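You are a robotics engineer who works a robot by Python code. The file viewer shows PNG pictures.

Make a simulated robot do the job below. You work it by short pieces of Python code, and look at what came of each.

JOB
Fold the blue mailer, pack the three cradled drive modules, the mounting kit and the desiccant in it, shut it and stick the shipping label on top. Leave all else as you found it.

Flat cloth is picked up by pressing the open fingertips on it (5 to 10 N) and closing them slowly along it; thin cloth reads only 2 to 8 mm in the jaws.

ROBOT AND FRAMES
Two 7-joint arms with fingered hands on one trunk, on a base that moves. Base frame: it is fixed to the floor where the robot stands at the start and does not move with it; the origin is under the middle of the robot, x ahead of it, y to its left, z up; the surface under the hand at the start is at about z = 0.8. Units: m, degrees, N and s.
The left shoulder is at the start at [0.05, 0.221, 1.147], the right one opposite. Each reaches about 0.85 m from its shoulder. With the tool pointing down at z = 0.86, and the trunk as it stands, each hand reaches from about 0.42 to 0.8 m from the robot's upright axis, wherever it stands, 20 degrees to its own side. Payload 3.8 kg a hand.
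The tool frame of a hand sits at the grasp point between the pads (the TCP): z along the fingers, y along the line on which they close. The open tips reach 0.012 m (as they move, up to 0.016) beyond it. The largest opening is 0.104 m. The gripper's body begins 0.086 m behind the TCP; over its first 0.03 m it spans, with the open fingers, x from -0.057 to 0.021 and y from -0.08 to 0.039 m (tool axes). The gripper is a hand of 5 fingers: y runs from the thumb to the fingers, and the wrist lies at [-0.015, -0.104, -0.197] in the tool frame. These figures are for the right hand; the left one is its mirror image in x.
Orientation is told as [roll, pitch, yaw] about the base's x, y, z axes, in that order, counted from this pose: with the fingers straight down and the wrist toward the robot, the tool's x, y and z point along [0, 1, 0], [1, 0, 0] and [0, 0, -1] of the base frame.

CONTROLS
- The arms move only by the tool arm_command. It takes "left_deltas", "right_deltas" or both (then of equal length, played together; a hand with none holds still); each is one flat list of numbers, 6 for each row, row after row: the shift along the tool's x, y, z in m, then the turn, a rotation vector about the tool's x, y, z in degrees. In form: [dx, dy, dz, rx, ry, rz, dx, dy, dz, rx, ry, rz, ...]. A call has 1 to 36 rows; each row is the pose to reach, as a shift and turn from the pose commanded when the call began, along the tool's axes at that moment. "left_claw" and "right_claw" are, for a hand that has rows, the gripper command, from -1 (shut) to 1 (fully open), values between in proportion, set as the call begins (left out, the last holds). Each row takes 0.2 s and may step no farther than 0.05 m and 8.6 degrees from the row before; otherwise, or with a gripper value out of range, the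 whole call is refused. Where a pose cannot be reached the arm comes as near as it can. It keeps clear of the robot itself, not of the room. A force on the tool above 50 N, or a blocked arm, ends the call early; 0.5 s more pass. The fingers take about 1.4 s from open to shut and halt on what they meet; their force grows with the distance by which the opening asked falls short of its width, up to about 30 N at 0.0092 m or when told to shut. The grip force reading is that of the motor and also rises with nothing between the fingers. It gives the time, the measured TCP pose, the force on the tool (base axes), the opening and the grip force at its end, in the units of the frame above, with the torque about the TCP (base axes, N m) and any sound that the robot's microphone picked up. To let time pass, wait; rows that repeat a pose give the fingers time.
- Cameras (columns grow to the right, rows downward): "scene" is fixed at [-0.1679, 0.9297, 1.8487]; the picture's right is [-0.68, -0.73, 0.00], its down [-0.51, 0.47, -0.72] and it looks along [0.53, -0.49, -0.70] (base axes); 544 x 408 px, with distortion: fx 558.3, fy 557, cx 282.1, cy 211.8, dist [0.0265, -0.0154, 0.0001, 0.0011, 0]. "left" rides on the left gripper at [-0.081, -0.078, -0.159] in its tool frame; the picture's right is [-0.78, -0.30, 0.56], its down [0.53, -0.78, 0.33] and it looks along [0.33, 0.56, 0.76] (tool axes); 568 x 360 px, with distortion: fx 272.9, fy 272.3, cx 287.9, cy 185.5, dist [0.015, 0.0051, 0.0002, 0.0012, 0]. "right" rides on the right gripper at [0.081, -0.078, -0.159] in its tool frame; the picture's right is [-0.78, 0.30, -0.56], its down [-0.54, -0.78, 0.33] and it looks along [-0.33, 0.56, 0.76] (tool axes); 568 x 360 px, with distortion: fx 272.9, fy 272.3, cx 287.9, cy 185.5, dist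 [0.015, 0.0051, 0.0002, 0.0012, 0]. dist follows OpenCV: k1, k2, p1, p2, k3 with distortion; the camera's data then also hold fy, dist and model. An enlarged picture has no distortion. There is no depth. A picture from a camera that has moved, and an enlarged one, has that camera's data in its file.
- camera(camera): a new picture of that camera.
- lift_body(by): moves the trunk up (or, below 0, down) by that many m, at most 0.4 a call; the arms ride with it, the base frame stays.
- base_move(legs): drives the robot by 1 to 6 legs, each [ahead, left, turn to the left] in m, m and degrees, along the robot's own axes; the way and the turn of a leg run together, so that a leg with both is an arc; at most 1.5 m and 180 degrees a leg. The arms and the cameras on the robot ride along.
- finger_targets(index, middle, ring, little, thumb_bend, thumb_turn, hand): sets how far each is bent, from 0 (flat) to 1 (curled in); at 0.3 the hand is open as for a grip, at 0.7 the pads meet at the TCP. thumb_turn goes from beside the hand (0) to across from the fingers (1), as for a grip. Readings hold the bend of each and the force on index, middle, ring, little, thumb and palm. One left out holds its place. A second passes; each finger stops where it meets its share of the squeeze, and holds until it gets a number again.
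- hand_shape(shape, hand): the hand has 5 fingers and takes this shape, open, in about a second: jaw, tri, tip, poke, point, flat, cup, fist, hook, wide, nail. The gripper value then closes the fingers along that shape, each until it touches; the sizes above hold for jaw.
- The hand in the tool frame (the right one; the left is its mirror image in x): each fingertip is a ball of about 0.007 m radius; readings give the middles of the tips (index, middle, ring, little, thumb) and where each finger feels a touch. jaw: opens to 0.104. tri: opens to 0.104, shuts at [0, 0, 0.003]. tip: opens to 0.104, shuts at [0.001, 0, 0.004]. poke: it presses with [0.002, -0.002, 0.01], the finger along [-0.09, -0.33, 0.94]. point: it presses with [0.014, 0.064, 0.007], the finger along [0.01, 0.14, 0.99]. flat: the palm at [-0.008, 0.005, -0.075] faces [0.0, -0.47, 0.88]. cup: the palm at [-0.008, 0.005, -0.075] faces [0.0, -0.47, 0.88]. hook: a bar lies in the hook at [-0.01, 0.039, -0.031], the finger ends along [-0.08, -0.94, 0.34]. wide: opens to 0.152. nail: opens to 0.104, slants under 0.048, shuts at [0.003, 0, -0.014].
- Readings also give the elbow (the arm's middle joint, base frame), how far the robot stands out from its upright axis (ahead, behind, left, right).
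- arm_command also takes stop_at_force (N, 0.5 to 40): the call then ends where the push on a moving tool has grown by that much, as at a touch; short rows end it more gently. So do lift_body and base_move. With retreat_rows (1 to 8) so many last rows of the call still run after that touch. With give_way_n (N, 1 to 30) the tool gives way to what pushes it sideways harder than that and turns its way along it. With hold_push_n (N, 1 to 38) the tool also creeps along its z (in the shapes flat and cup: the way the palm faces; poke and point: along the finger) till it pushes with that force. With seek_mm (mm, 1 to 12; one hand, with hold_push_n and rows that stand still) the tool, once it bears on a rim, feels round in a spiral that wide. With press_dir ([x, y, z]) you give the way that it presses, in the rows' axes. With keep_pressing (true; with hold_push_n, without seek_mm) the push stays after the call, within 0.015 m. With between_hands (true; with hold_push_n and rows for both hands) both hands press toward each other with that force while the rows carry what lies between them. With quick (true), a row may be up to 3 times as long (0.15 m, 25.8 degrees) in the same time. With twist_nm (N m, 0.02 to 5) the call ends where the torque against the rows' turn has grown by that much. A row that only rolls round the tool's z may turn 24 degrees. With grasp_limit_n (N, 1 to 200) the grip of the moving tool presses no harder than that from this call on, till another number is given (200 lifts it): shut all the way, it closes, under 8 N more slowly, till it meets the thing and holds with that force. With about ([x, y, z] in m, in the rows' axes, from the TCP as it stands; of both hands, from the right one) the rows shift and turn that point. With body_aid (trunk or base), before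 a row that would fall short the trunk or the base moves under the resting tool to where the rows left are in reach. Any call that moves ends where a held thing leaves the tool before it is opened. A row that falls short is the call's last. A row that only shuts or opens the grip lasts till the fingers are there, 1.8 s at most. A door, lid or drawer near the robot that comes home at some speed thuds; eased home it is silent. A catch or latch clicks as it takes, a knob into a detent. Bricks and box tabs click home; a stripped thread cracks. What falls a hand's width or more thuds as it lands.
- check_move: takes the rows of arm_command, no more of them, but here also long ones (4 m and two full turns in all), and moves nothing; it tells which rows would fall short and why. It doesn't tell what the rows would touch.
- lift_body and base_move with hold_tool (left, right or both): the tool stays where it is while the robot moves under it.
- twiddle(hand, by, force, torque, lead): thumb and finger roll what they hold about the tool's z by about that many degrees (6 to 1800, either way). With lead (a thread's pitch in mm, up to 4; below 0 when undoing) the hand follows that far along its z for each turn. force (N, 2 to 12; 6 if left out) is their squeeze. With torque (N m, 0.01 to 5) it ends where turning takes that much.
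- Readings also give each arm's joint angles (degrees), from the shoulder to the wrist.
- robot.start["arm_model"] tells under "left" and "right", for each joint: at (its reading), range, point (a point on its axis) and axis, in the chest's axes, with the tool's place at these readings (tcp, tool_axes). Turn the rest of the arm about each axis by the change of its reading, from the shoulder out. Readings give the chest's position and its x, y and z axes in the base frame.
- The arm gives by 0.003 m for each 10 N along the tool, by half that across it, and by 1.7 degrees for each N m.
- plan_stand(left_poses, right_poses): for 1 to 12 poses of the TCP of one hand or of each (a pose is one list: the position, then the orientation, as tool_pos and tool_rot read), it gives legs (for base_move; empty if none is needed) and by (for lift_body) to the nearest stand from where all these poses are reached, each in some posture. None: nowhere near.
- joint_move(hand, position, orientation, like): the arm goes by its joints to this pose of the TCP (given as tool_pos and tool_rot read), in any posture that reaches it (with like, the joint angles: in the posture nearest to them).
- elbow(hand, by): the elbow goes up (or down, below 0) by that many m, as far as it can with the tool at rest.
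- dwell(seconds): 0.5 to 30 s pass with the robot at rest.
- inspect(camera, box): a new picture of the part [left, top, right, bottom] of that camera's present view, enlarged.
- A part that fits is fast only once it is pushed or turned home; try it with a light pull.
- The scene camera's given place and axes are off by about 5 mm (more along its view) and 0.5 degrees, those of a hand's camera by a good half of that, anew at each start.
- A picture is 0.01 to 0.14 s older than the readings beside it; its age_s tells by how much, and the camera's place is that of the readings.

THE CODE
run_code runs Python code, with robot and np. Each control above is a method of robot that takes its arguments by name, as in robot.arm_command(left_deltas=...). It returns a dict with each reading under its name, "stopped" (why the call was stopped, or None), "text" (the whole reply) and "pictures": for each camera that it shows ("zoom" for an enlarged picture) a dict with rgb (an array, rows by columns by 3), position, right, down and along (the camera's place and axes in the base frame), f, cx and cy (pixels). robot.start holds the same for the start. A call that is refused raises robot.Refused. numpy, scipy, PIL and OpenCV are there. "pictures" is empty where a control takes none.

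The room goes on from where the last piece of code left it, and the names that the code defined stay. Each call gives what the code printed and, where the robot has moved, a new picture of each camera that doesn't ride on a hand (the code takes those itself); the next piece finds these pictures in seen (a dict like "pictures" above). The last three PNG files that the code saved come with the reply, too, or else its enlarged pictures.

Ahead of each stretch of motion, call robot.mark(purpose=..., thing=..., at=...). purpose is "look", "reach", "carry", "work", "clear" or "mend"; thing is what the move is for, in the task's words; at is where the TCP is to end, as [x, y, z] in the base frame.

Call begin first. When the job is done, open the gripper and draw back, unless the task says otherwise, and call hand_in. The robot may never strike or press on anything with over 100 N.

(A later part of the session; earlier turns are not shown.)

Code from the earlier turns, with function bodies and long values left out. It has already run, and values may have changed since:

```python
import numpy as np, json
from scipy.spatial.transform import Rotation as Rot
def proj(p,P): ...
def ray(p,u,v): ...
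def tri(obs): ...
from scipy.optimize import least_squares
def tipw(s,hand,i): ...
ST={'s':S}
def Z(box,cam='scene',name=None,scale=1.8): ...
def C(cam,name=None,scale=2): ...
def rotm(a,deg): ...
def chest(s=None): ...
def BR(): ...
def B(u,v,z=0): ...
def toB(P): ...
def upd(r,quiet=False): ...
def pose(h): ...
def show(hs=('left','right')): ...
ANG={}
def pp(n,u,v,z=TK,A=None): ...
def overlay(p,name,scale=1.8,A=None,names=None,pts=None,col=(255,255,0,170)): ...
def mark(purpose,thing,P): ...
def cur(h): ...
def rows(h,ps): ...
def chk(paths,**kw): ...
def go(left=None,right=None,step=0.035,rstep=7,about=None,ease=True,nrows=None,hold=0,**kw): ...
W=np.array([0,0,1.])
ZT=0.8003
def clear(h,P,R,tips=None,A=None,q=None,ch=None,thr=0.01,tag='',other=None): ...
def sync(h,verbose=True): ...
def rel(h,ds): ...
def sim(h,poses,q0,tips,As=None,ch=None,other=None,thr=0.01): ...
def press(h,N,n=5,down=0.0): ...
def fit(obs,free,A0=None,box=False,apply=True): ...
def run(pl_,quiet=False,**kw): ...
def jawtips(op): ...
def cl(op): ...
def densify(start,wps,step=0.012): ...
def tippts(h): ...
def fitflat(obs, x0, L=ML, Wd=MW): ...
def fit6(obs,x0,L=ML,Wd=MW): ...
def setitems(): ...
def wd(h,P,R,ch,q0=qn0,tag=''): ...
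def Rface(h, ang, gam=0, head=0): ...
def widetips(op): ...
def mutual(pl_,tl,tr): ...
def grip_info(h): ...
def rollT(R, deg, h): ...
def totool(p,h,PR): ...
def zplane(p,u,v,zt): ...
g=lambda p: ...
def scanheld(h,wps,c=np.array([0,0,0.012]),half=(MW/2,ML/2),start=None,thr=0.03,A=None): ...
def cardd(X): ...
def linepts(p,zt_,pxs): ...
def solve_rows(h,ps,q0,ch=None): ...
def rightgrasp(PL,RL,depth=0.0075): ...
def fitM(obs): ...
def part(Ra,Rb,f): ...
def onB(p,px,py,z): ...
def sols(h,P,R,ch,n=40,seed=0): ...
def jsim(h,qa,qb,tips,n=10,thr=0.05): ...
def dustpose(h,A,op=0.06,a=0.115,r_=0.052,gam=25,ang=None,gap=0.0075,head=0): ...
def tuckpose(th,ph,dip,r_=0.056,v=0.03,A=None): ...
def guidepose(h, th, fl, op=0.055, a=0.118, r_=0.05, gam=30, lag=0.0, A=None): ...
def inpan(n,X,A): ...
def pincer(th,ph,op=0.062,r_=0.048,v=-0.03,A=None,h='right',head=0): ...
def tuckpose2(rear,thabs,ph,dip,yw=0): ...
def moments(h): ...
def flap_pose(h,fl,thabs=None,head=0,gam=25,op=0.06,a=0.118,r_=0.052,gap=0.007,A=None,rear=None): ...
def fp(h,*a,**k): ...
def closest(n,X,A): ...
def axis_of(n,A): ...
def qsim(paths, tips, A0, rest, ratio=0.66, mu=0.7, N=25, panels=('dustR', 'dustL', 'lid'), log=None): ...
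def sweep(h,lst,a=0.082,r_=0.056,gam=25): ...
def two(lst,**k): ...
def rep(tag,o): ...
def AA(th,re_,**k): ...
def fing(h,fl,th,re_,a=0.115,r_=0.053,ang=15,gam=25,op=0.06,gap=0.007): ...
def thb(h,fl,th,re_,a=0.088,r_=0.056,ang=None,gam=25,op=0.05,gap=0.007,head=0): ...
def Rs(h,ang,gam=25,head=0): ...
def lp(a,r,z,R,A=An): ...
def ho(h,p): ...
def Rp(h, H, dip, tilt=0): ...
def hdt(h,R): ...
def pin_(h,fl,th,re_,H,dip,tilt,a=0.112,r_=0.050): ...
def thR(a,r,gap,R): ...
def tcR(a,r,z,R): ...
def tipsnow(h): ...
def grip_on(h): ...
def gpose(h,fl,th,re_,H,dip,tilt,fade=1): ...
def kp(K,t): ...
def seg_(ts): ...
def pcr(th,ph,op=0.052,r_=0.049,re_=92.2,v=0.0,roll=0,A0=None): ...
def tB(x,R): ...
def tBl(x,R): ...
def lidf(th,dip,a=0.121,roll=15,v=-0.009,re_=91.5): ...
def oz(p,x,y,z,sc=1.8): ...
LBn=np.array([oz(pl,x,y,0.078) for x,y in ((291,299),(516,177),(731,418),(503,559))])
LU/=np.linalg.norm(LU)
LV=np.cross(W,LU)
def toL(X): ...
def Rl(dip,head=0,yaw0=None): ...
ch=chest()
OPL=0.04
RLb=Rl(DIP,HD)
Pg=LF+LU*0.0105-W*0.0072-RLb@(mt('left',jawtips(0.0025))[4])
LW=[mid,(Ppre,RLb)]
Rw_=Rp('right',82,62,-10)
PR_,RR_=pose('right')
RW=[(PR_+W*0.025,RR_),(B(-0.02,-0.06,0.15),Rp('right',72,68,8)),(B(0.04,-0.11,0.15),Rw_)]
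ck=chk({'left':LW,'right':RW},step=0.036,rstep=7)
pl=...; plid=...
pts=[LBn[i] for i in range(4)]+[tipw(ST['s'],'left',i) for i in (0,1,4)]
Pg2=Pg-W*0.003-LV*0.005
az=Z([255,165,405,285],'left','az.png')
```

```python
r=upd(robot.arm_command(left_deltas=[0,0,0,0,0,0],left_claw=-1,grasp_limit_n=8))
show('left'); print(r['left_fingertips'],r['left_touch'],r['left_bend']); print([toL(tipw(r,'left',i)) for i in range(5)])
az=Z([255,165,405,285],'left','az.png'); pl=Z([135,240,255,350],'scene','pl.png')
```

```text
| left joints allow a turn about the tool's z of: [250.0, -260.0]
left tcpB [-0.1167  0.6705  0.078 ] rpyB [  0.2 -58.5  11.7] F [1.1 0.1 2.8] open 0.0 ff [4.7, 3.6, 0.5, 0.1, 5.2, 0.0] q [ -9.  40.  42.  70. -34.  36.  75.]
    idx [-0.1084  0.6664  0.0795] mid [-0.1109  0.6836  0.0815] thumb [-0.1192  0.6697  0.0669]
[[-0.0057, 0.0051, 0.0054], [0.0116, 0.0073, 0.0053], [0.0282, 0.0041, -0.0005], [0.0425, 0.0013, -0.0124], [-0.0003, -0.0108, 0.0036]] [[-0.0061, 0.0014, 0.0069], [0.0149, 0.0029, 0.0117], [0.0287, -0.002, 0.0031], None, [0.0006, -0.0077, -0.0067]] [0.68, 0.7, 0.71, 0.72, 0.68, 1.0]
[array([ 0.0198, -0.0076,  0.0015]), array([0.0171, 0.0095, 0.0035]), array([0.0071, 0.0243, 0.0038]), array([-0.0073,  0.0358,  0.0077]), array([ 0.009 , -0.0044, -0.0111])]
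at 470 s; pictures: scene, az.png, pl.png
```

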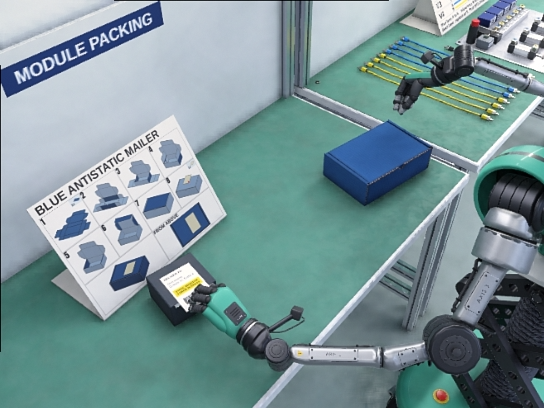

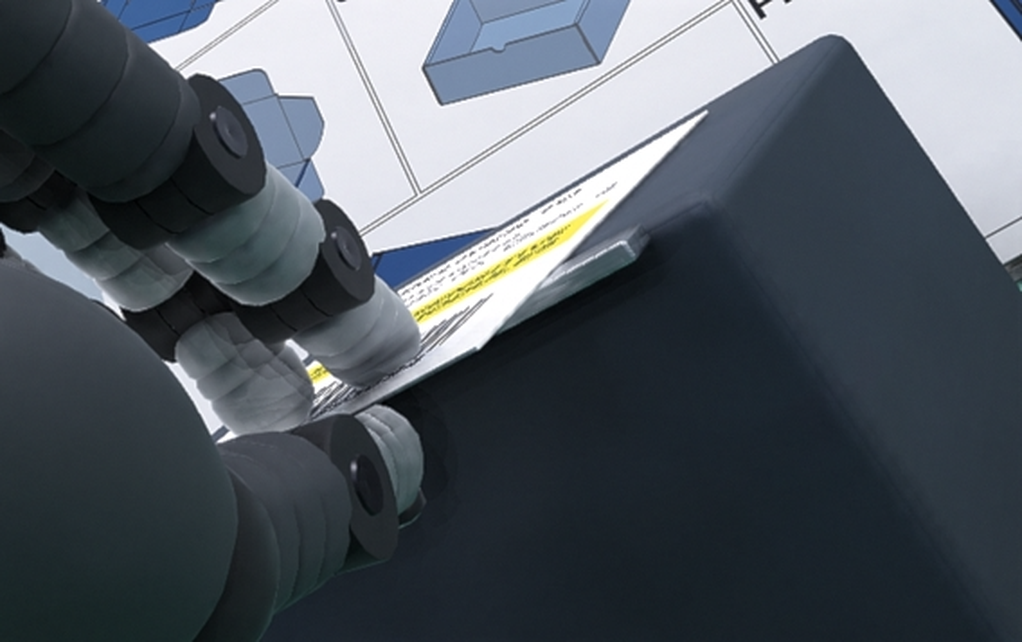

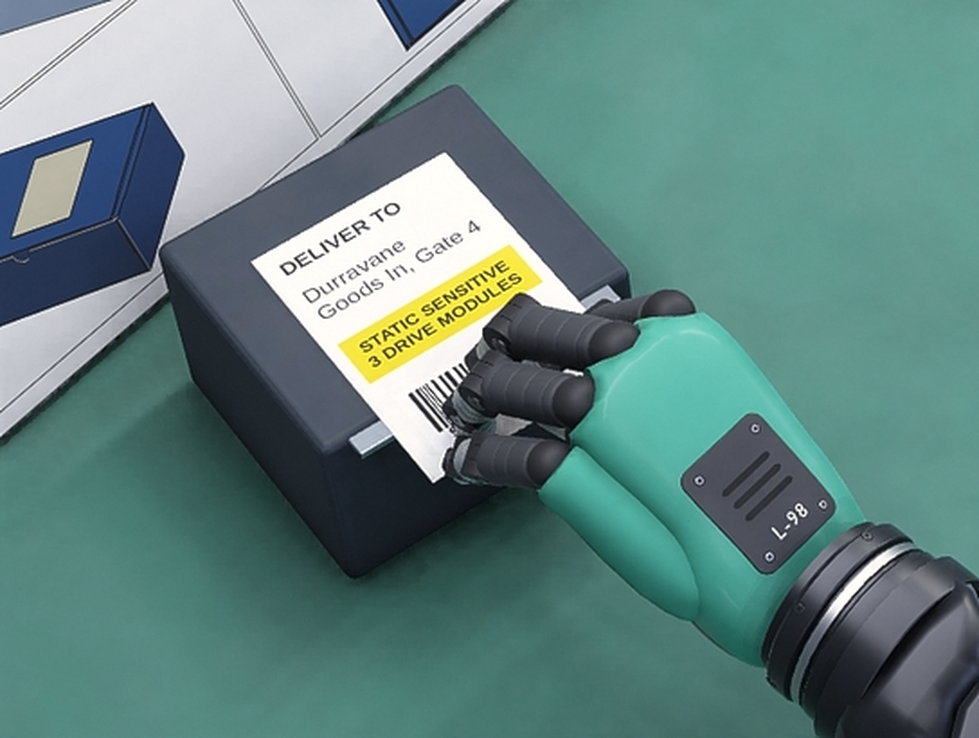

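```python
sync('left',False); P_,R_=cur('left'); mark('carry','shipping label',B(-0.045,-0.02,0.15))
ds=[W*z_+LU*x_ for z_,x_ in ((0.003,0),(0.008,0.0003),(0.015,0.001),(0.024,0.0025),(0.035,0.004),(0.047,0.005),(0.06,0.004),(0.072,0.0),(0.08,-0.004))]
r=run({'left':rel('left',ds)})
show('left'); print(r['left_fingertips'],r['left_touch']); a=C('left','a.png'); pl=Z([125,215,255,335],'scene','pl.png')
```

```text
| left joints allow a turn about the tool's z of: [270.0, -220.0]
left tcpB [-0.1188  0.6693  0.1583] rpyB [ -0.2 -58.2  12. ] F [-1.   0.  -1.1] open 0.0 ff [3.9, 0.9, 0.7, 0.0, 5.5, 0.0] q [-20.  46.  47.  82. -33.  28.  87.]
    idx [-0.1118  0.6645  0.1604] mid [-0.1153  0.6815  0.1594] thumb [-0.1216  0.6682  0.1511]
[[-0.0062, 0.0049, 0.0039], [0.0112, 0.0041, 0.0045], [0.0279, 0.0018, 0.0006], [0.0425, 0.0013, -0.0124], [-0.0005, -0.0077, 0.0013]] [[-0.0059, 0.0001, 0.0042], [0.0105, -0.0017, 0.0037], [0.027, -0.0041, -0.0012], None, [0.0001, -0.001, 0.0019]]
at 473 s; pictures: scene, a.png, pl.png
```

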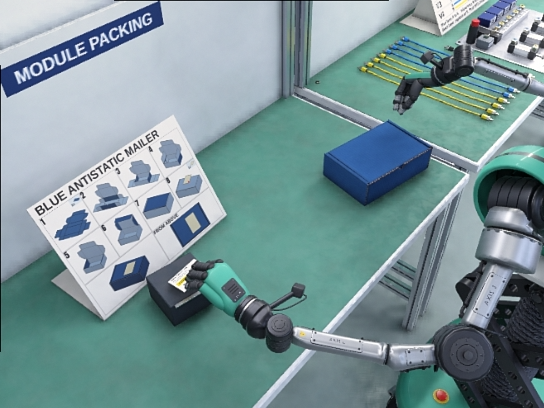

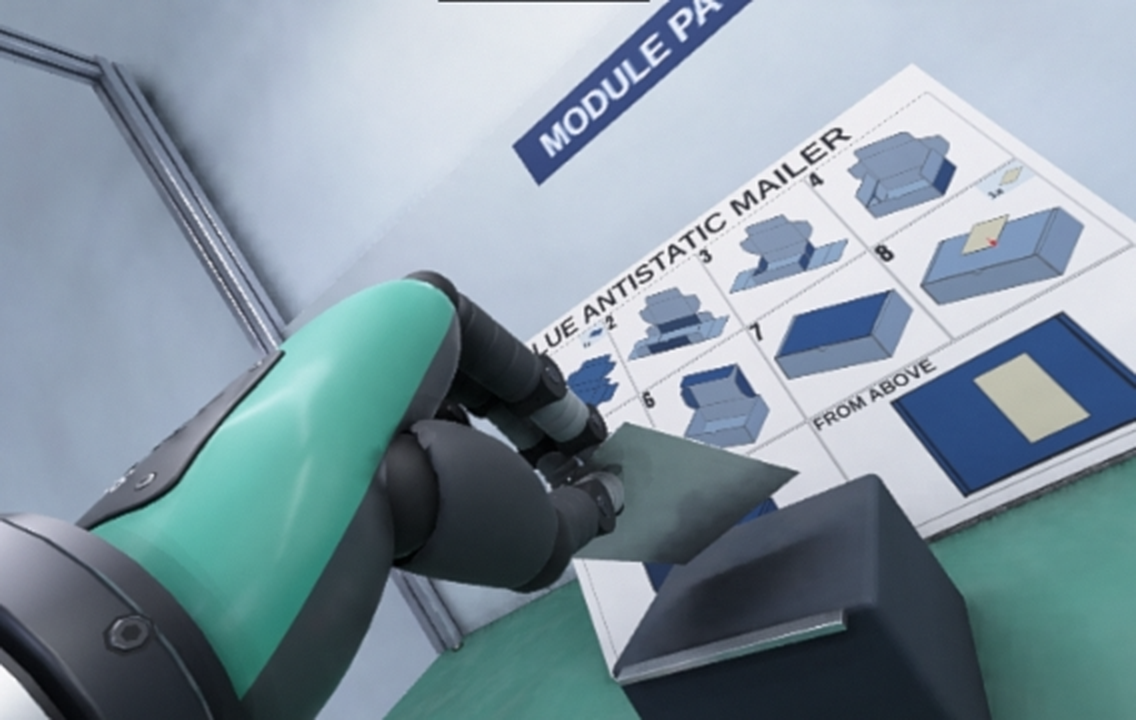

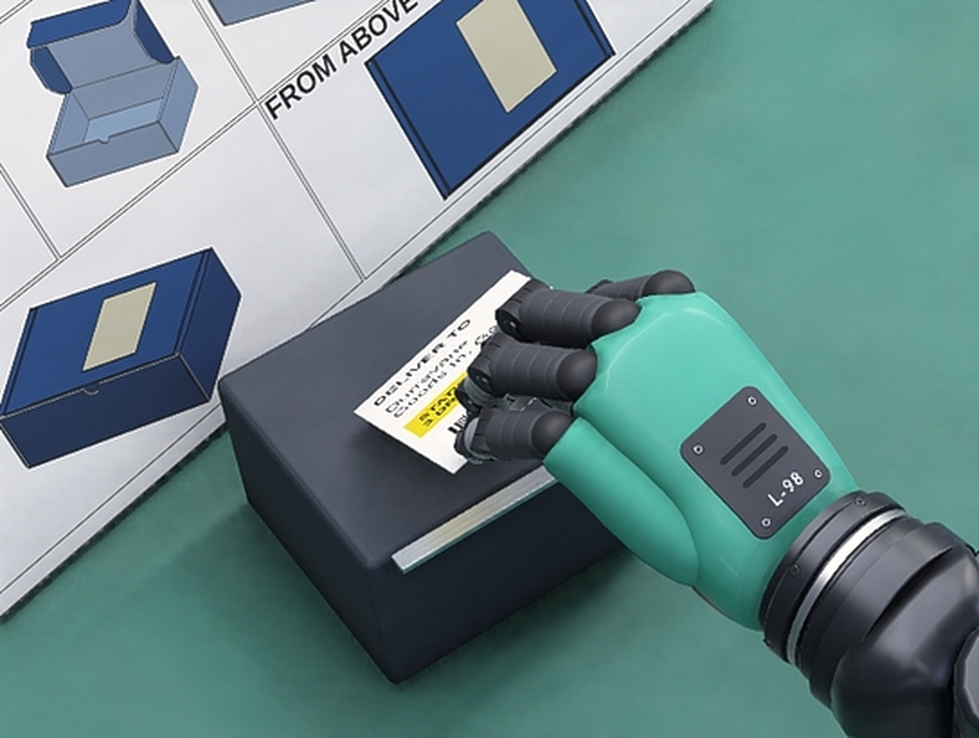

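```python
LC=np.array([[0.057,0.0375,0],[0.057,-0.0375,0],[-0.057,-0.0375,0],[-0.057,0.0375,0]])  # far-left, far-right, near-right, near-left
def fitlab(obs,X0,R0_):
    def ff(x):
        R=Rot.from_rotvec(x[3:]).as_matrix()@R0_; o=[]
        for p,sc,lst in obs:
            for i,px,py in lst:
                X=X0+x[:3]+R@LC[i]; o+=list((proj(p,X)+0.5-np.array([px,py])/sc)*((X-p['position'])@p['along'])/p['f']*1000)
        return o
    s=least_squares(ff,np.zeros(6)); print('res',np.round(s.fun,1)); return X0+s.x[:3],Rot.from_rotvec(s.x[3:]).as_matrix()@R0_
P_,R_=pose('left')
XL,RLab=fitlab([(a,2,[(2,626,422),(1,799,471),(0,686,564)]),(pl,1.8,[(0,353,411),(1,513,270),(3,453,474)])],P_+R_[:,2]*0.045,np.c_[LU,LV,W]@rotm([0,1,0],38))
print([toL(XL+RLab@c) for c in LC]); print('in tool',np.round((XL+LC@RLab.T-P_)@R_,4)); print('normal in tool',np.round(R_.T@RLab[:,2],3),'pinch on label',[np.round(RLab.T@(tipw(ST['s'],'left',i)-XL),4) for i in (0,1,2,4)])
print('euler',np.round(Rot.from_matrix(np.c_[LU,LV,W].T@RLab).as_euler('ZYX',degrees=True),1))
```

```text
res [-0.7 -0.8  1.6 -0.4 -0.  -0.8 -0.4  0.2 -0.8  1.   0.4  0.8]
[array([0.0884, 0.0304, 0.0079]), array([ 0.095 , -0.0424,  0.0246]), array([ 0.0009, -0.0361,  0.0886]), array([-0.0057,  0.0367,  0.0719])]
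in tool [[ 0.0177 -0.0169  0.1102]
 [-0.0549 -0.0075  0.0937]
 [-0.0288 -0.0008 -0.0171]
 [ 0.0438 -0.0101 -0.0006]]
normal in tool [0.108 0.991 0.085] pinch on label [array([-0.0421, -0.0117,  0.0099]), array([-0.0455,  0.0053,  0.011 ]), array([-0.0529,  0.0209,  0.0102]), array([-0.0452, -0.0052, -0.0022])]
euler [ -3.8  34.2 -15.7]
at 473 s; pictures: none, as the robot has not moved
```

```python
fit([(plid,1.8,[('sideL',84.5,205.2,180,297,0),('sideL',84.5,127.3,171,428,0),('sideL',-84.5,127.3,429,621,0),('sideL',-84.5,205.2,446,487,0),('sideR',-84.5,-205.2,842,257,0),('sideR',-84.5,-127.3,809,390,0),('sideR',84.5,-205.2,575,90,0)])],[],box=True)
Ub,Vb=BR()[:,0],BR()[:,1]
P_,R_=pose('left'); Lt=R_.T@RLab; Lc=R_.T@(XL-P_)+Lt[:,2]*0.003
def handfor(far,pitch,yaw=0):
    RLw=BR()@rotm([0,0,1],yaw)@rotm([0,1,0],pitch); R=RLw@Lt.T; Xc=B(*far)-RLw[:,0]*0.057
    return (Xc-R@Lc,R)
Ph,Rh_=handfor((0.057,-0.0195,0.089),37); print(toB(Ph),hdt('left',Rh_))
def slerp(Ra,Rb,t): return Rot.from_rotvec(Rot.from_matrix(Rb@Ra.T).as_rotvec()*t).as_matrix()@Ra
LW=[(P_+W*0.018-Vb*0.03,R_),(P_*0.5+Ph*0.5+W*0.028+Ub*0.005,slerp(R_,Rh_,0.6)),(Ph+W*0.025+Vb*0.09,Rh_),(Ph+W*0.014+Vb*0.012,Rh_),(Ph,Rh_)]
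ql=np.array(ST['s']['left_joint angles']); ch=chest(); TLs=np.array(ST['s']['left_fingertips'])*[-1,1,1]
sim('left',densify((P_,R_),LW,0.06),ql,TLs,None,ch,thr=0.02,other=('right',*pose('right'),None))
print('lowest label corner',[round(float(min((P+R@(Lc+Lt@c))[2] for c in LC)-ZT),3) for P,R in densify((P_,R_),LW,0.06)])
sync('left',False); chk({'left':LW},step=0.036,rstep=6);
```

```text
{} box (array([-0.0009,  0.001 ]), np.float64(-4.58)) res mm [-0.1 -0.1 -0.1 -0.3 -1.2  0.6 -0.2  1.6  0.6 -0.2  1.5 -1.5 -0.6 -0.4]
[-0.0247 -0.0255  0.1535] [-14.9  31.1 105.1]
    0 q[-29  43  49  99 -35  18  91] e0.000/0 w[-0.34  0.57  0.19] left 
    1 q[-34  41  46 111 -38   8  91] e0.000/0 w[-0.33  0.51  0.19] left 
    2 q[-37  41  42 121 -39  -2  90] e0.000/0 w[-0.32  0.45  0.2 ] left 
    3 q[-38  43  35 130 -40 -13  87] e0.000/0 w[-0.31  0.39  0.2 ] left 
    4 q[-35  47  25 136 -40 -25  82] e0.000/0 w[-0.29  0.33  0.2 ] left 
    5 q[-25  51   9 140 -42 -37  76] e0.000/0 w[-0.28  0.27  0.2 ] left 
    6 q[-10  49 -10 141 -44 -47  68] e0.000/0 w[-0.27  0.21  0.2 ] left 
    7 q[  2  40 -26 139 -47 -52  59] e0.000/0 w[-0.26  0.15  0.2 ] left 
    8 q[ 10  30 -37 134 -51 -57  52] e0.000/0 w[-0.25  0.09  0.2 ] left 
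    9 q[ 16  20 -45 128 -57 -60  49] e0.000/0 w[-0.25  0.03  0.19] left 
    10 q[ 19  11 -52 120 -64 -63  49] e0.000/0 w[-0.25 -0.03  0.19] left 
    11 q[ 19  10 -54 117 -67 -63  52] e0.000/0 w[-0.25 -0.04  0.17] left 
lowest label corner [0.107, 0.109, 0.112, 0.114, 0.116, 0.117, 0.116, 0.115, 0.114, 0.111, 0.103, 0.089]
CHECK 21 every row is in reach
left fingertips at the last pose, as now bent (base frame): [[0.52, -0.151, 0.952], [0.519, -0.135, 0.955], [0.514, -0.118, 0.959], [0.504, -0.107, 0.969], [0.512, -0.145, 0.944]]
at 473 s; pictures: scene
```

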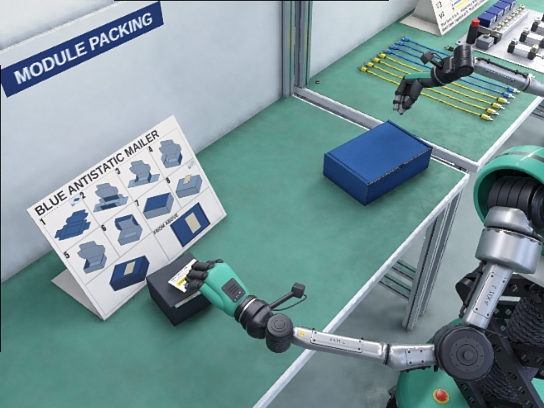

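```python
LW[1]=(LW[1][0]+Ub*0.018,LW[1][1])
sync('left',False); mark('carry','shipping label',Ph); r=go(left=LW,step=0.034,rstep=6)
show(); a=C('left','a.png'); b=C('right','b.png'); plid=Z([315,100,445,220],'scene','plid.png')
P_,R_=pose('left'); tg=[B(u_,v_,0.079) for u_,v_ in ((0.057,0.018),(0.057,-0.057),(-0.057,-0.057),(-0.057,0.018))]
overlay(plid,'plid.png',1.8,names=[],pts=[P_+R_@(Lc+Lt@c) for c in LC]+tg);
```

```text
| left joints allow a turn about the tool's z of: [300.0, -50.0]
left tcpB [-0.0277 -0.0255  0.1511] rpyB [ 23.7 -55.7 -13.2] F [-0.5  0.2  0.8] open 0.0 ff [5.6, 0.5, 1.5, 0.0, 7.4, 0.1] q [ 20.  11. -55. 117. -67. -64.  53.]
    idx [-0.0225 -0.0299  0.1512] mid [-0.0238 -0.0148  0.1537] thumb [-0.0295 -0.0238  0.1427]
right tcpB [ 0.042  -0.1112  0.1494] rpyB [ 27.5   4.5 -16.4] F [ 0.1 -0.1  0.2] open 0.0028 ff [0.0, 0.0, 0.0, 0.0, 0.1, 0.1] q [ 57.  41. -45. 111.  41. -79.  80.]
    idx [ 0.0531 -0.1068  0.1486] mid [ 0.0479 -0.1206  0.1401] thumb [ 0.0317 -0.1063  0.1473]
at 478 s; pictures: scene, a.png, b.png, plid.png
```

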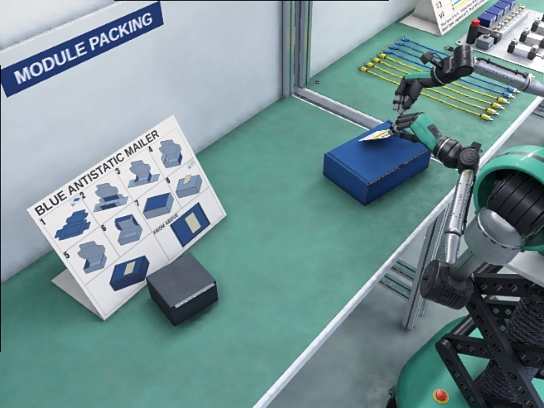

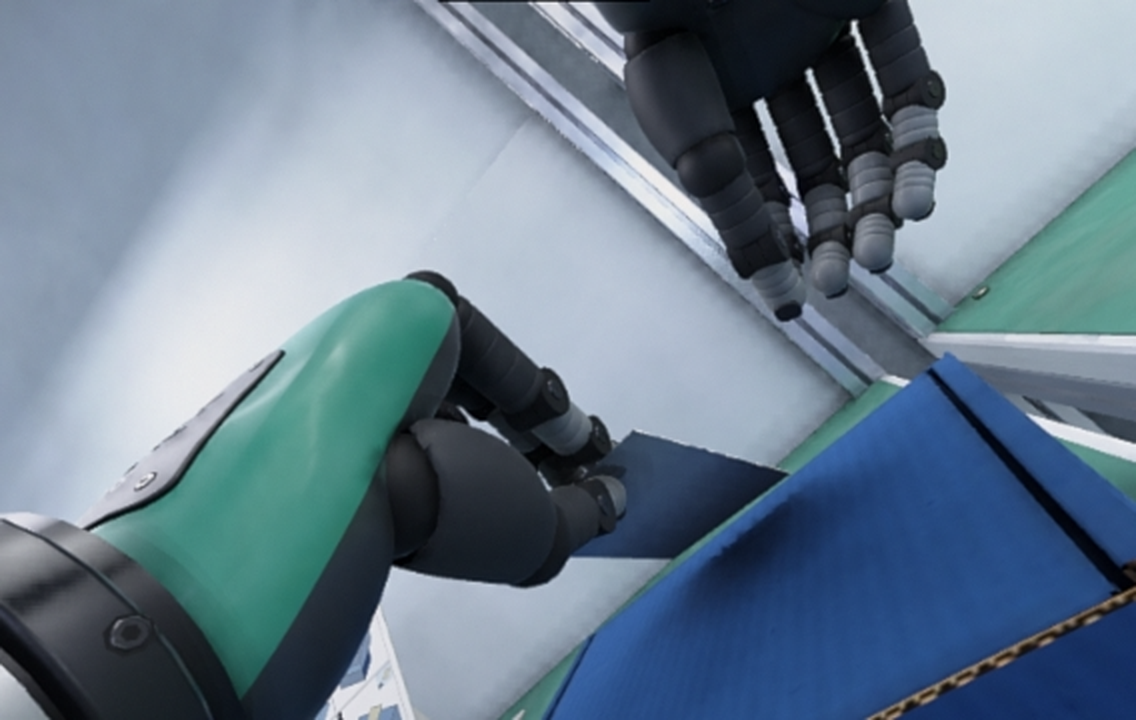

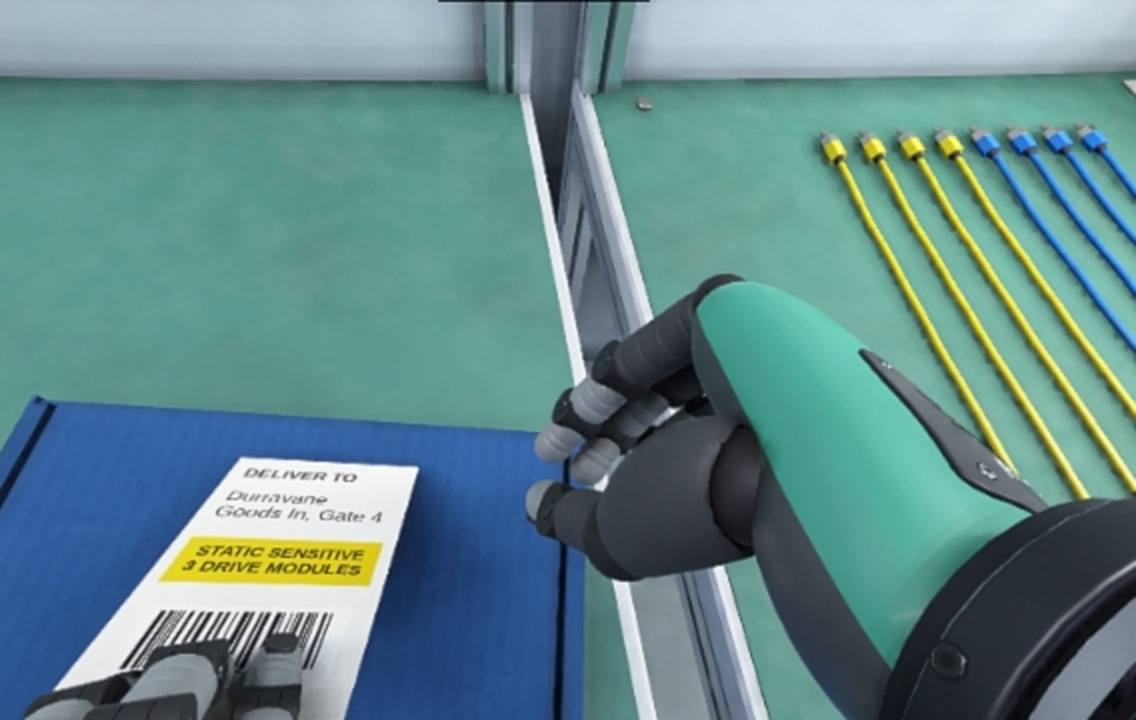

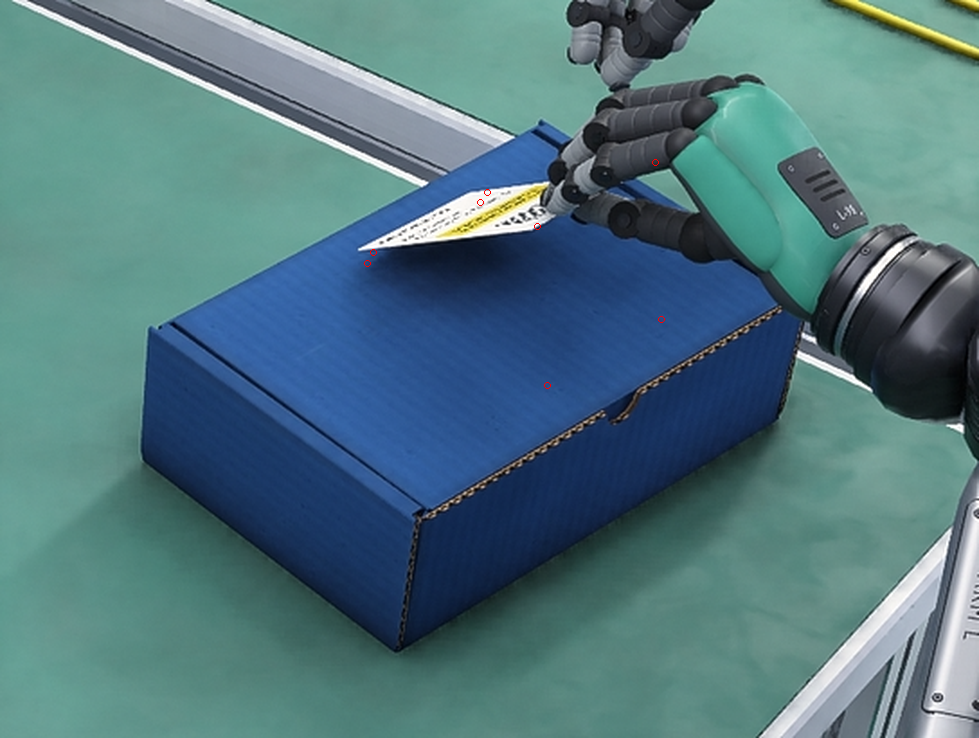

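```python
P_,R_=pose('left')
XL,RLab=fitlab([(a,2,[(2,635,431),(1,789,472),(0,675,558)]),(b,2,[(0,240,457),(1,418,467)]),(plid,1.8,[(0,357,249),(1,470,191),(3,535,231)])],P_+R_@Lc,R_@Lt)
print([toB(XL+RLab@c) for c in LC]); eu=Rot.from_matrix(BR().T@RLab).as_euler('ZYX',degrees=True); print('euler',np.round(eu,1))
print('tips on label',[np.round(RLab.T@(tipw(ST['s'],'left',i)-XL),4) for i in (0,1,2,4)], ST['s']['left_touch'])
print('box rear-left corner in right cam',(proj(b,pp('lid',0.1603,0.118,0))+0.5)*2,(proj(b,pp('lid',0.1603,-0.118,0))+0.5)*2)
```

```text
res [-0.1  0.2 -0.1  0.4 -1.2  0.5  1.   0.5  0.7  0.   0.3 -0.5 -0.8 -0.1 -0.3  0. ]
[array([0.0577, 0.0249, 0.0907]), array([ 0.0596, -0.05  ,  0.0875]), array([-0.0353, -0.055 ,  0.1505]), array([-0.0372,  0.0199,  0.1537])]
euler [ 3.  33.5  2.9]
tips on label [array([-0.0456, -0.0127,  0.0071]), array([-0.0474,  0.0026,  0.0082]), array([-0.0563,  0.0189,  0.0078]), array([-0.0465, -0.0068, -0.0039])] [[-0.0069, -0.0022, 0.0035], [0.0098, -0.0034, 0.0035], [0.0265, -0.005, -0.0011], None, [-0.0002, -0.0034, 0.0028]]
box rear-left corner in right cam [ 52.985 404.632] [568.1829 438.6897]
at 478 s; pictures: none, as the robot has not moved
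```

```python
Lt=R_.T@RLab; Lc=R_.T@(XL-P_); pinL=np.array([-0.0465,-0.0055,0]); pinT=Lc+Lt@pinL; print('pinch in tool',pinT)
P1,R1=handfor((0.057,-0.0195,0.083),33.5); h1=hdt('left',R1); print(toB(P1),h1)
def arc(pitch,tilt,dip,zf=0.0798):
    RLw=BR()@rotm([0,1,0],pitch); X=B(0.057,-0.0195,zf)+RLw@(pinL-[0.057,0,0]); R=Rp('left',h1[0],dip,tilt); return (X-R@pinT,R)
AW=[(P1,R1)]+[arc(p_,np.interp(p_,[9,33.5],[94,h1[2]]),np.interp(p_,[9,33.5],[33,h1[1]])) for p_ in (32,26,20,15,10.5)]
Acl=AA(91,91.5,tuck=90,dustL=90,dustR=90); ANG.update(Acl)
for P,R in AW[-2:]: clear('left',P,R,np.array(ST['s']['left_fingertips']),thr=0.02,tag=str(toB(P)))
Rpr=Rp('right',84,78,-10); TR=np.array(ST['s']['right_fingertips']); print([np.round(BR().T@Rpr@t,4) for t in TR])
Ppr=B(0.048,-0.012,0.0814+0.007)-Rpr@TR[1]
RW=[(Ppr+W*0.04-Vb*0.05,slerp(pose('right')[1],Rpr,0.7)),(Ppr+W*0.012,Rpr)]
clear('right',Ppr,Rpr,TR,thr=0.02,other=('left',*AW[-1],None)); clear('right',*RW[0],TR,thr=0.02,other=('left',*AW[2],None))
sync('left',False); sync('right',False); chk({'left':AW,'right':RW},step=0.011,rstep=4);
```

```text
pinch in tool [ 0.0016 -0.0044  0.0035]
[-0.0297 -0.0276  0.1453] [-11.9  31.5 102.5]
    [-0.0432 -0.0271  0.112 ] left front:thumb 18; lid:thumb 13; tuck:thumb 19
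    [-0.045  -0.027   0.1041] left front:thumb 10; lid:thumb 5; tuck:thumb 12
[array([ 0.011 ,  0.0042, -0.0023]), array([ 0.006 , -0.0115, -0.0066]), array([ 0.0019, -0.027 , -0.0057]), array([-0.0001, -0.0465,  0.0026]), array([-0.0104,  0.0039, -0.0029])]
     right rear:middle 19; lid:middletip 2
     right 
CHECK 12 every row is in reach
left fingertips at the last pose, as now bent (base frame): [[0.501, -0.151, 0.905], [0.499, -0.134, 0.906], [0.492, -0.118, 0.908], [0.483, -0.105, 0.916], [0.493, -0.145, 0.896]]
right fingertips at the last pose, as now bent (base frame): [[0.597, -0.123, 0.905], [0.59, -0.138, 0.901], [0.585, -0.154, 0.902], [0.581, -0.172, 0.91], [0.575, -0.121, 0.904]]
at 478 s; pictures: scene
```

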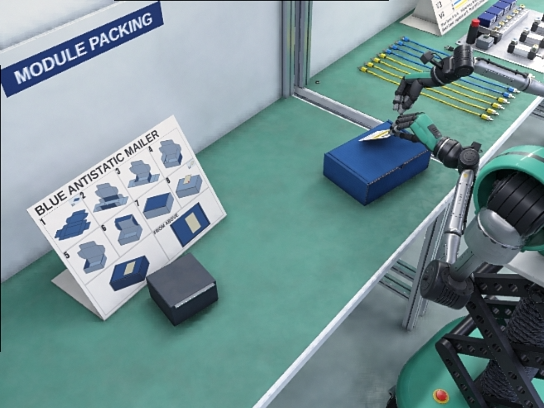

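```python
mark('carry','shipping label',AW[-1][0]); r=go(left=AW,right=RW,step=0.011,rstep=4)
show(); print(r['left_touch']); a=C('left','a.png'); b=C('right','b.png'); plid=Z([315,100,445,220],'scene','plid.png'); overlay(plid,'plid.png',1.8,names=[],pts=tg);
```

```text
| left joints allow a turn about the tool's z of: [160.0, -50.0]
  | right joints allow a turn about the tool's z of: [90.0, -150.0]
left tcpB [-0.0458 -0.0263  0.1048] rpyB [  7.3 -56.8   3.4] F [-0.7  0.4  1.1] open 0.0 ff [7.6, 1.5, 1.2, 0.1, 9.6, 0.0] q [ 14.  11. -56. 113. -76. -66.  70.]
    idx [-0.0404 -0.0305  0.1056] mid [-0.0425 -0.0152  0.1057] thumb [-0.0481 -0.026   0.0955]
right tcpB [0.0432 0.0003 0.1069] rpyB [ 11.8   2.3 -16.2] F [-0.1 -0.  -0.1] open 0.0028 ff [0.0, 0.1, 0.0, 0.1, 0.1, 0.0] q [ 68.  17. -62.  93.  28. -92.  82.]
    idx [0.0542 0.0044 0.1045] mid [ 0.049  -0.0112  0.1003] thumb [0.0327 0.0042 0.1041]
[[-0.0061, -0.001, 0.0058], [0.0107, -0.0009, 0.0072], [0.0272, -0.0041, 0.0023], None, [-0.0003, -0.0056, -0.0032]]
at 481 s; pictures: scene, a.png, b.png, plid.png
```

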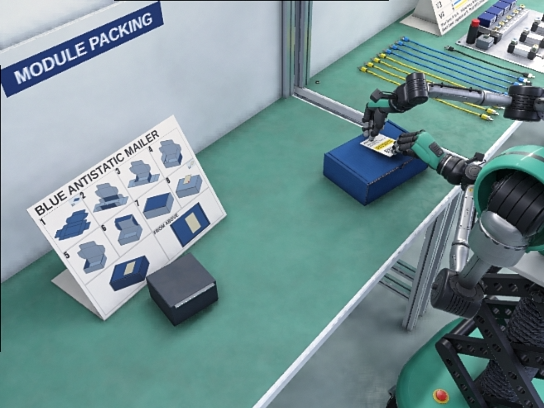

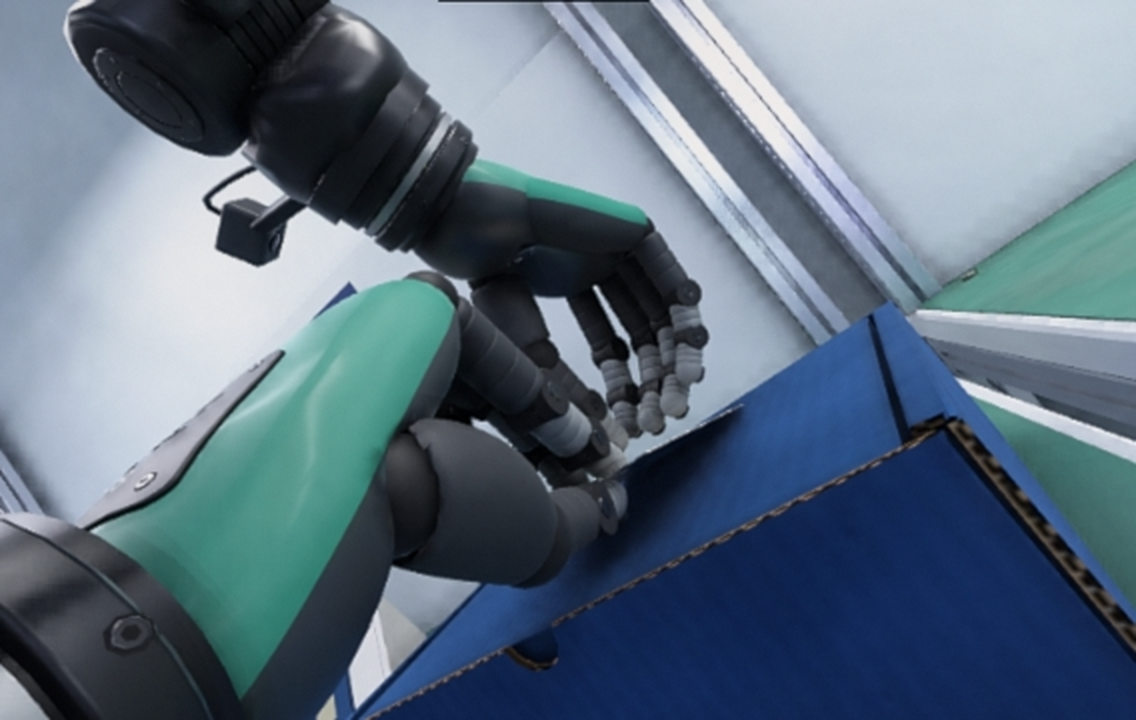

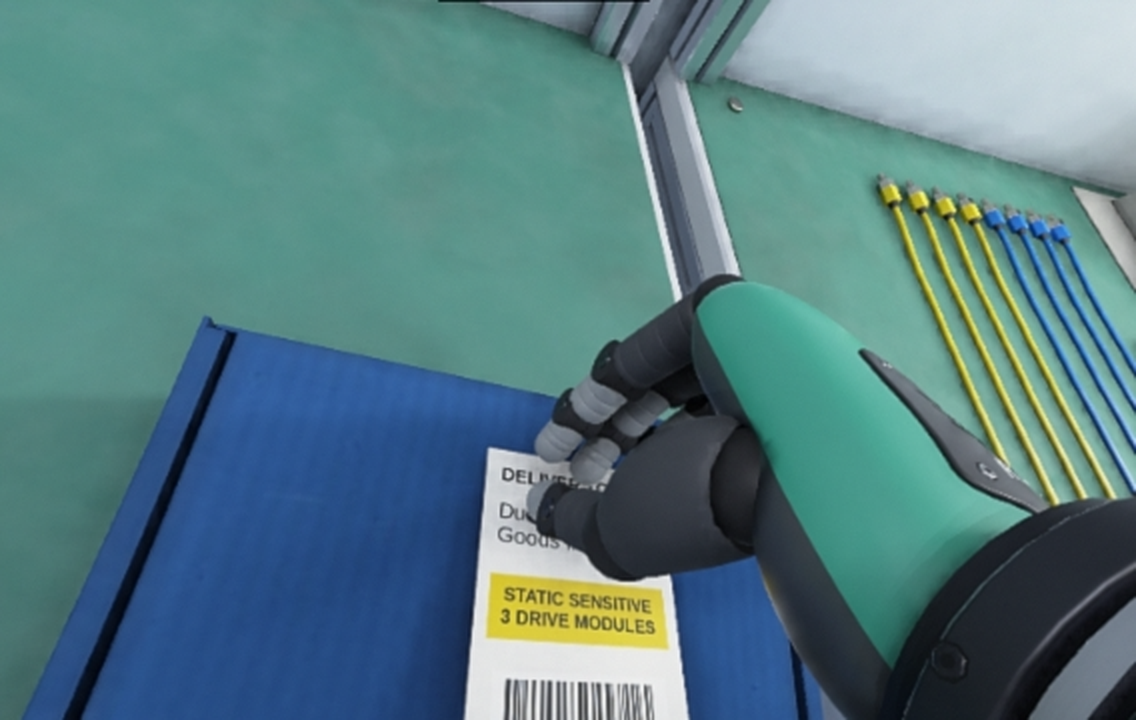

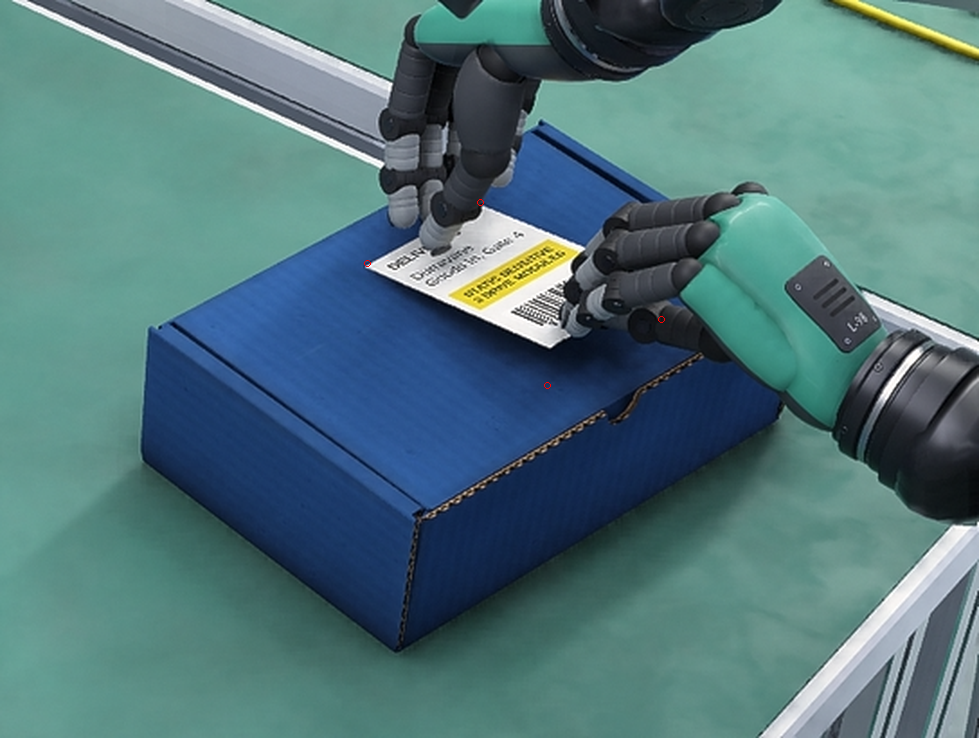

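```python
XL,RLab=fitlab([(a,2,[(1,744,405)]),(b,2,[(0,489,447)]),(plid,1.8,[(0,364,265),(3,551,348)])],B(0,-0.02,0.09),BR()@rotm([0,1,0],11))
print([toB(XL+RLab@c) for c in LC],np.round(Rot.from_matrix(BR().T@RLab).as_euler('ZYX',degrees=True),1))
sync('right',False); mark('work','shipping label',Ppr)
r=run({'right':rel('right',[-W*z_ for z_ in (0.004,0.008,0.0105,0.012,0.0135,0.015,0.0165,0.018)])},stop_at_force=1.8)
show(); print(r['right_touch']); a=C('left','a.png')
```

```text
res [-1.   0.7  1.6 -0.7 -0.2  0.8  0.3  0. ]
[array([0.0562, 0.0211, 0.0789]), array([ 0.058 , -0.0539,  0.0784]), array([-0.054 , -0.0568,  0.0994]), array([-0.0559,  0.0182,  0.0998])] [ 1.5 10.6  0.3]
STOPPED: stopped in row 5 (right hand): the force on the tool changed by as much as was asked; the commanded pose now lies on the row's line, as far along as the tool got
  | right joints allow a turn about the tool's z of: [90.0, -150.0]
  | stopped in row 5 (right hand): the force on the tool changed by as much as was asked; the commanded pose now lies on the row's line, as far along as the tool got
left tcpB [-0.0458 -0.0264  0.1046] rpyB [  7.4 -56.8   3.3] F [ 0.4 -0.8  1.3] open 0.0 ff [5.6, 2.0, 1.8, 0.0, 8.9, 0.0] q [ 14.  11. -56. 113. -76. -66.  70.]
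    idx [-0.0392 -0.0316  0.1054] mid [-0.0423 -0.0149  0.1068] thumb [-0.0481 -0.026   0.0953]
right tcpB [ 0.0425 -0.0007  0.0969] rpyB [ 11.8   2.3 -16.2] F [-0.2  0.5  0.8] open 0.0041 ff [0.1, 0.3, 0.6, 0.0, 0.0, 0.0] q [ 67.  18. -62.  93.  27. -91.  82.]
    idx [0.0536 0.0035 0.0945] mid [ 0.0484 -0.0122  0.0903] thumb [0.0331 0.0028 0.0939]
[None, None, [-0.0306, 0.0092, 0.0079], None, None]
at 482 s; pictures: scene, a.png
```

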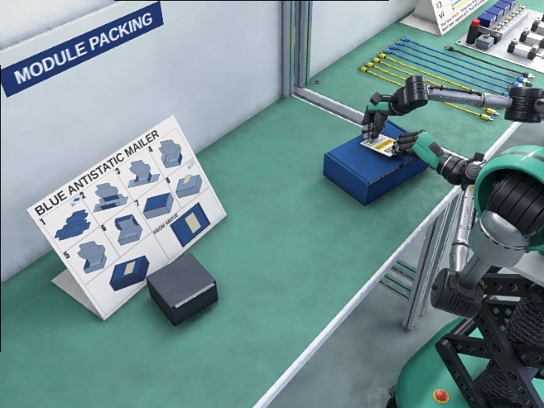

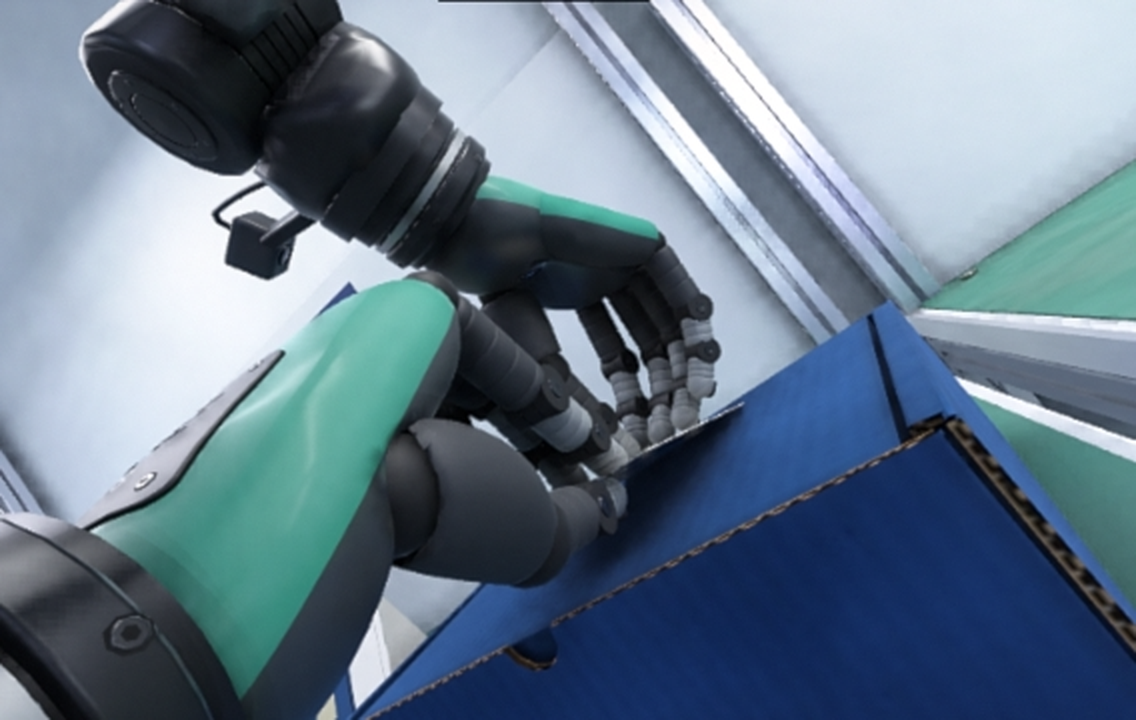

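```python
P_,R_=pose('left')
LW1=[(P_+W*0.001,R_),(P_+W*0.0025-Ub*0.001,R_),(P_+W*0.003-Ub*0.005,R_),(P_+W*0.003-Ub*0.012,R_),(P_+W*0.003-Ub*0.021,R_),(P_+W*0.005-Ub*0.032,R_)]
LW2=[(B(-0.085,0.02,0.128),Rp('left',-4,35,90)),(B(-0.06,0.14,0.155),Rp('left',12,40,80)),(B(-0.04,0.24,0.17),Rp('left',20,42,75))]
ql=np.array(ST['s']['left_joint angles']); ch=chest()
sim('left',LW1[1::2]+densify(LW1[-1],LW2,0.05),ql,jawtips(0.013),None,ch,thr=0.012)
ck=robot.check_move(left_deltas=rows('left',LW1+densify(LW1[-1],LW2,0.035)))['text']; print(ck[:150])
if ck.startswith('every row'):
    r=press('right',2.5,n=3); show('right')
    sync('left',False); mark('clear','shipping label',LW2[-1][0])
    r=run({'left':LW1},left_claw=cl(0.013)); show()
    a=C('left','a.png'); b=C('right','b.png'); plid=Z([315,100,445,220],'scene','plid.png'); overlay(plid,'plid.png',1.8,names=[],pts=tg)
```

```text
0 q[ 14  11 -57 113 -75 -66  69] e0.000/0 w[-0.27 -0.05  0.13] left front:thumb 8; lid:thumb 5; tuck:thumb 9
    1 q[ 13  12 -58 115 -76 -67  69] e0.000/0 w[-0.28 -0.05  0.13] left front:thumb 4; lid:thumb 5; tuck:thumb 7
    2 q[ 11  13 -60 118 -78 -69  68] e0.000/0 w[-0.3  -0.05  0.13] left front:thumbdist 9; lid:thumbtip 11
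    3 q[  9  23 -55 129 -69 -64  69] e0.000/0 w[-0.31  0.01  0.15] left 
    4 q[  7  36 -45 137 -53 -58  71] e0.000/0 w[-0.3   0.08  0.17] left 
    5 q[  5  49 -33 141 -39 -52  78] e0.000/0 w[-0.28  0.14  0.19] left 
    6 q[  1  67 -22 141 -30 -44  93] e0.000/0 w[-0.27  0.21  0.21] left 
    7 q[-21  82   3 137 -33 -35 114] e0.000/0 w[-0.26  0.27  0.22] left 
    8 q[-32  76  19 134 -27 -25 108] e0.000/0 w[-0.25  0.3   0.22] left 
every row is in reach
left fingertips at the last pose, as now bent (base frame): [[0.526, 0.112, 0.971], [0.53, 0.13, 0.968], [0.529, 0.146, 0.965], 
right tcpB [ 0.0423 -0.0004  0.0968] rpyB [ 11.8   2.2 -16.2] F [ 0.  -0.5  2.1] open 0.0034 ff [0.0, 0.9, 1.4, 0.0, 0.3, 0.1] q [ 67.  18. -62.  93.  27. -91.  82.]
    idx [0.0533 0.0037 0.0944] mid [ 0.0482 -0.0119  0.0902] thumb [0.0329 0.0031 0.0938]
  | left joints allow a turn about the tool's z of: [310.0, -40.0]
left tcpB [-0.0787 -0.0266  0.1089] rpyB [  7.2 -56.6   3.3] F [-0.2  0.1  0.1] open 0.0129 ff [0.0, 0.0, 0.0, 0.0, 0.0, 0.0] q [ 10.  12. -59. 118. -78. -68.  68.]
    idx [-0.0662 -0.0324  0.1177] mid [-0.0692 -0.0149  0.1196] thumb [-0.084  -0.0268  0.0957]
right tcpB [0.0425 0.0003 0.0967] rpyB [ 11.8   2.3 -16.2] F [ 0.6 -0.7  0. ] open 0.0038 ff [0.0, 1.1, 0.0, 0.1, 0.0, 0.1] q [ 67.  18. -62.  93.  27. -90.  82.]
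    idx [0.0535 0.0045 0.0943] mid [ 0.0483 -0.0112  0.0901] thumb [0.033  0.0038 0.0937]
at 485 s; pictures: scene, a.png, b.png, plid.png
```

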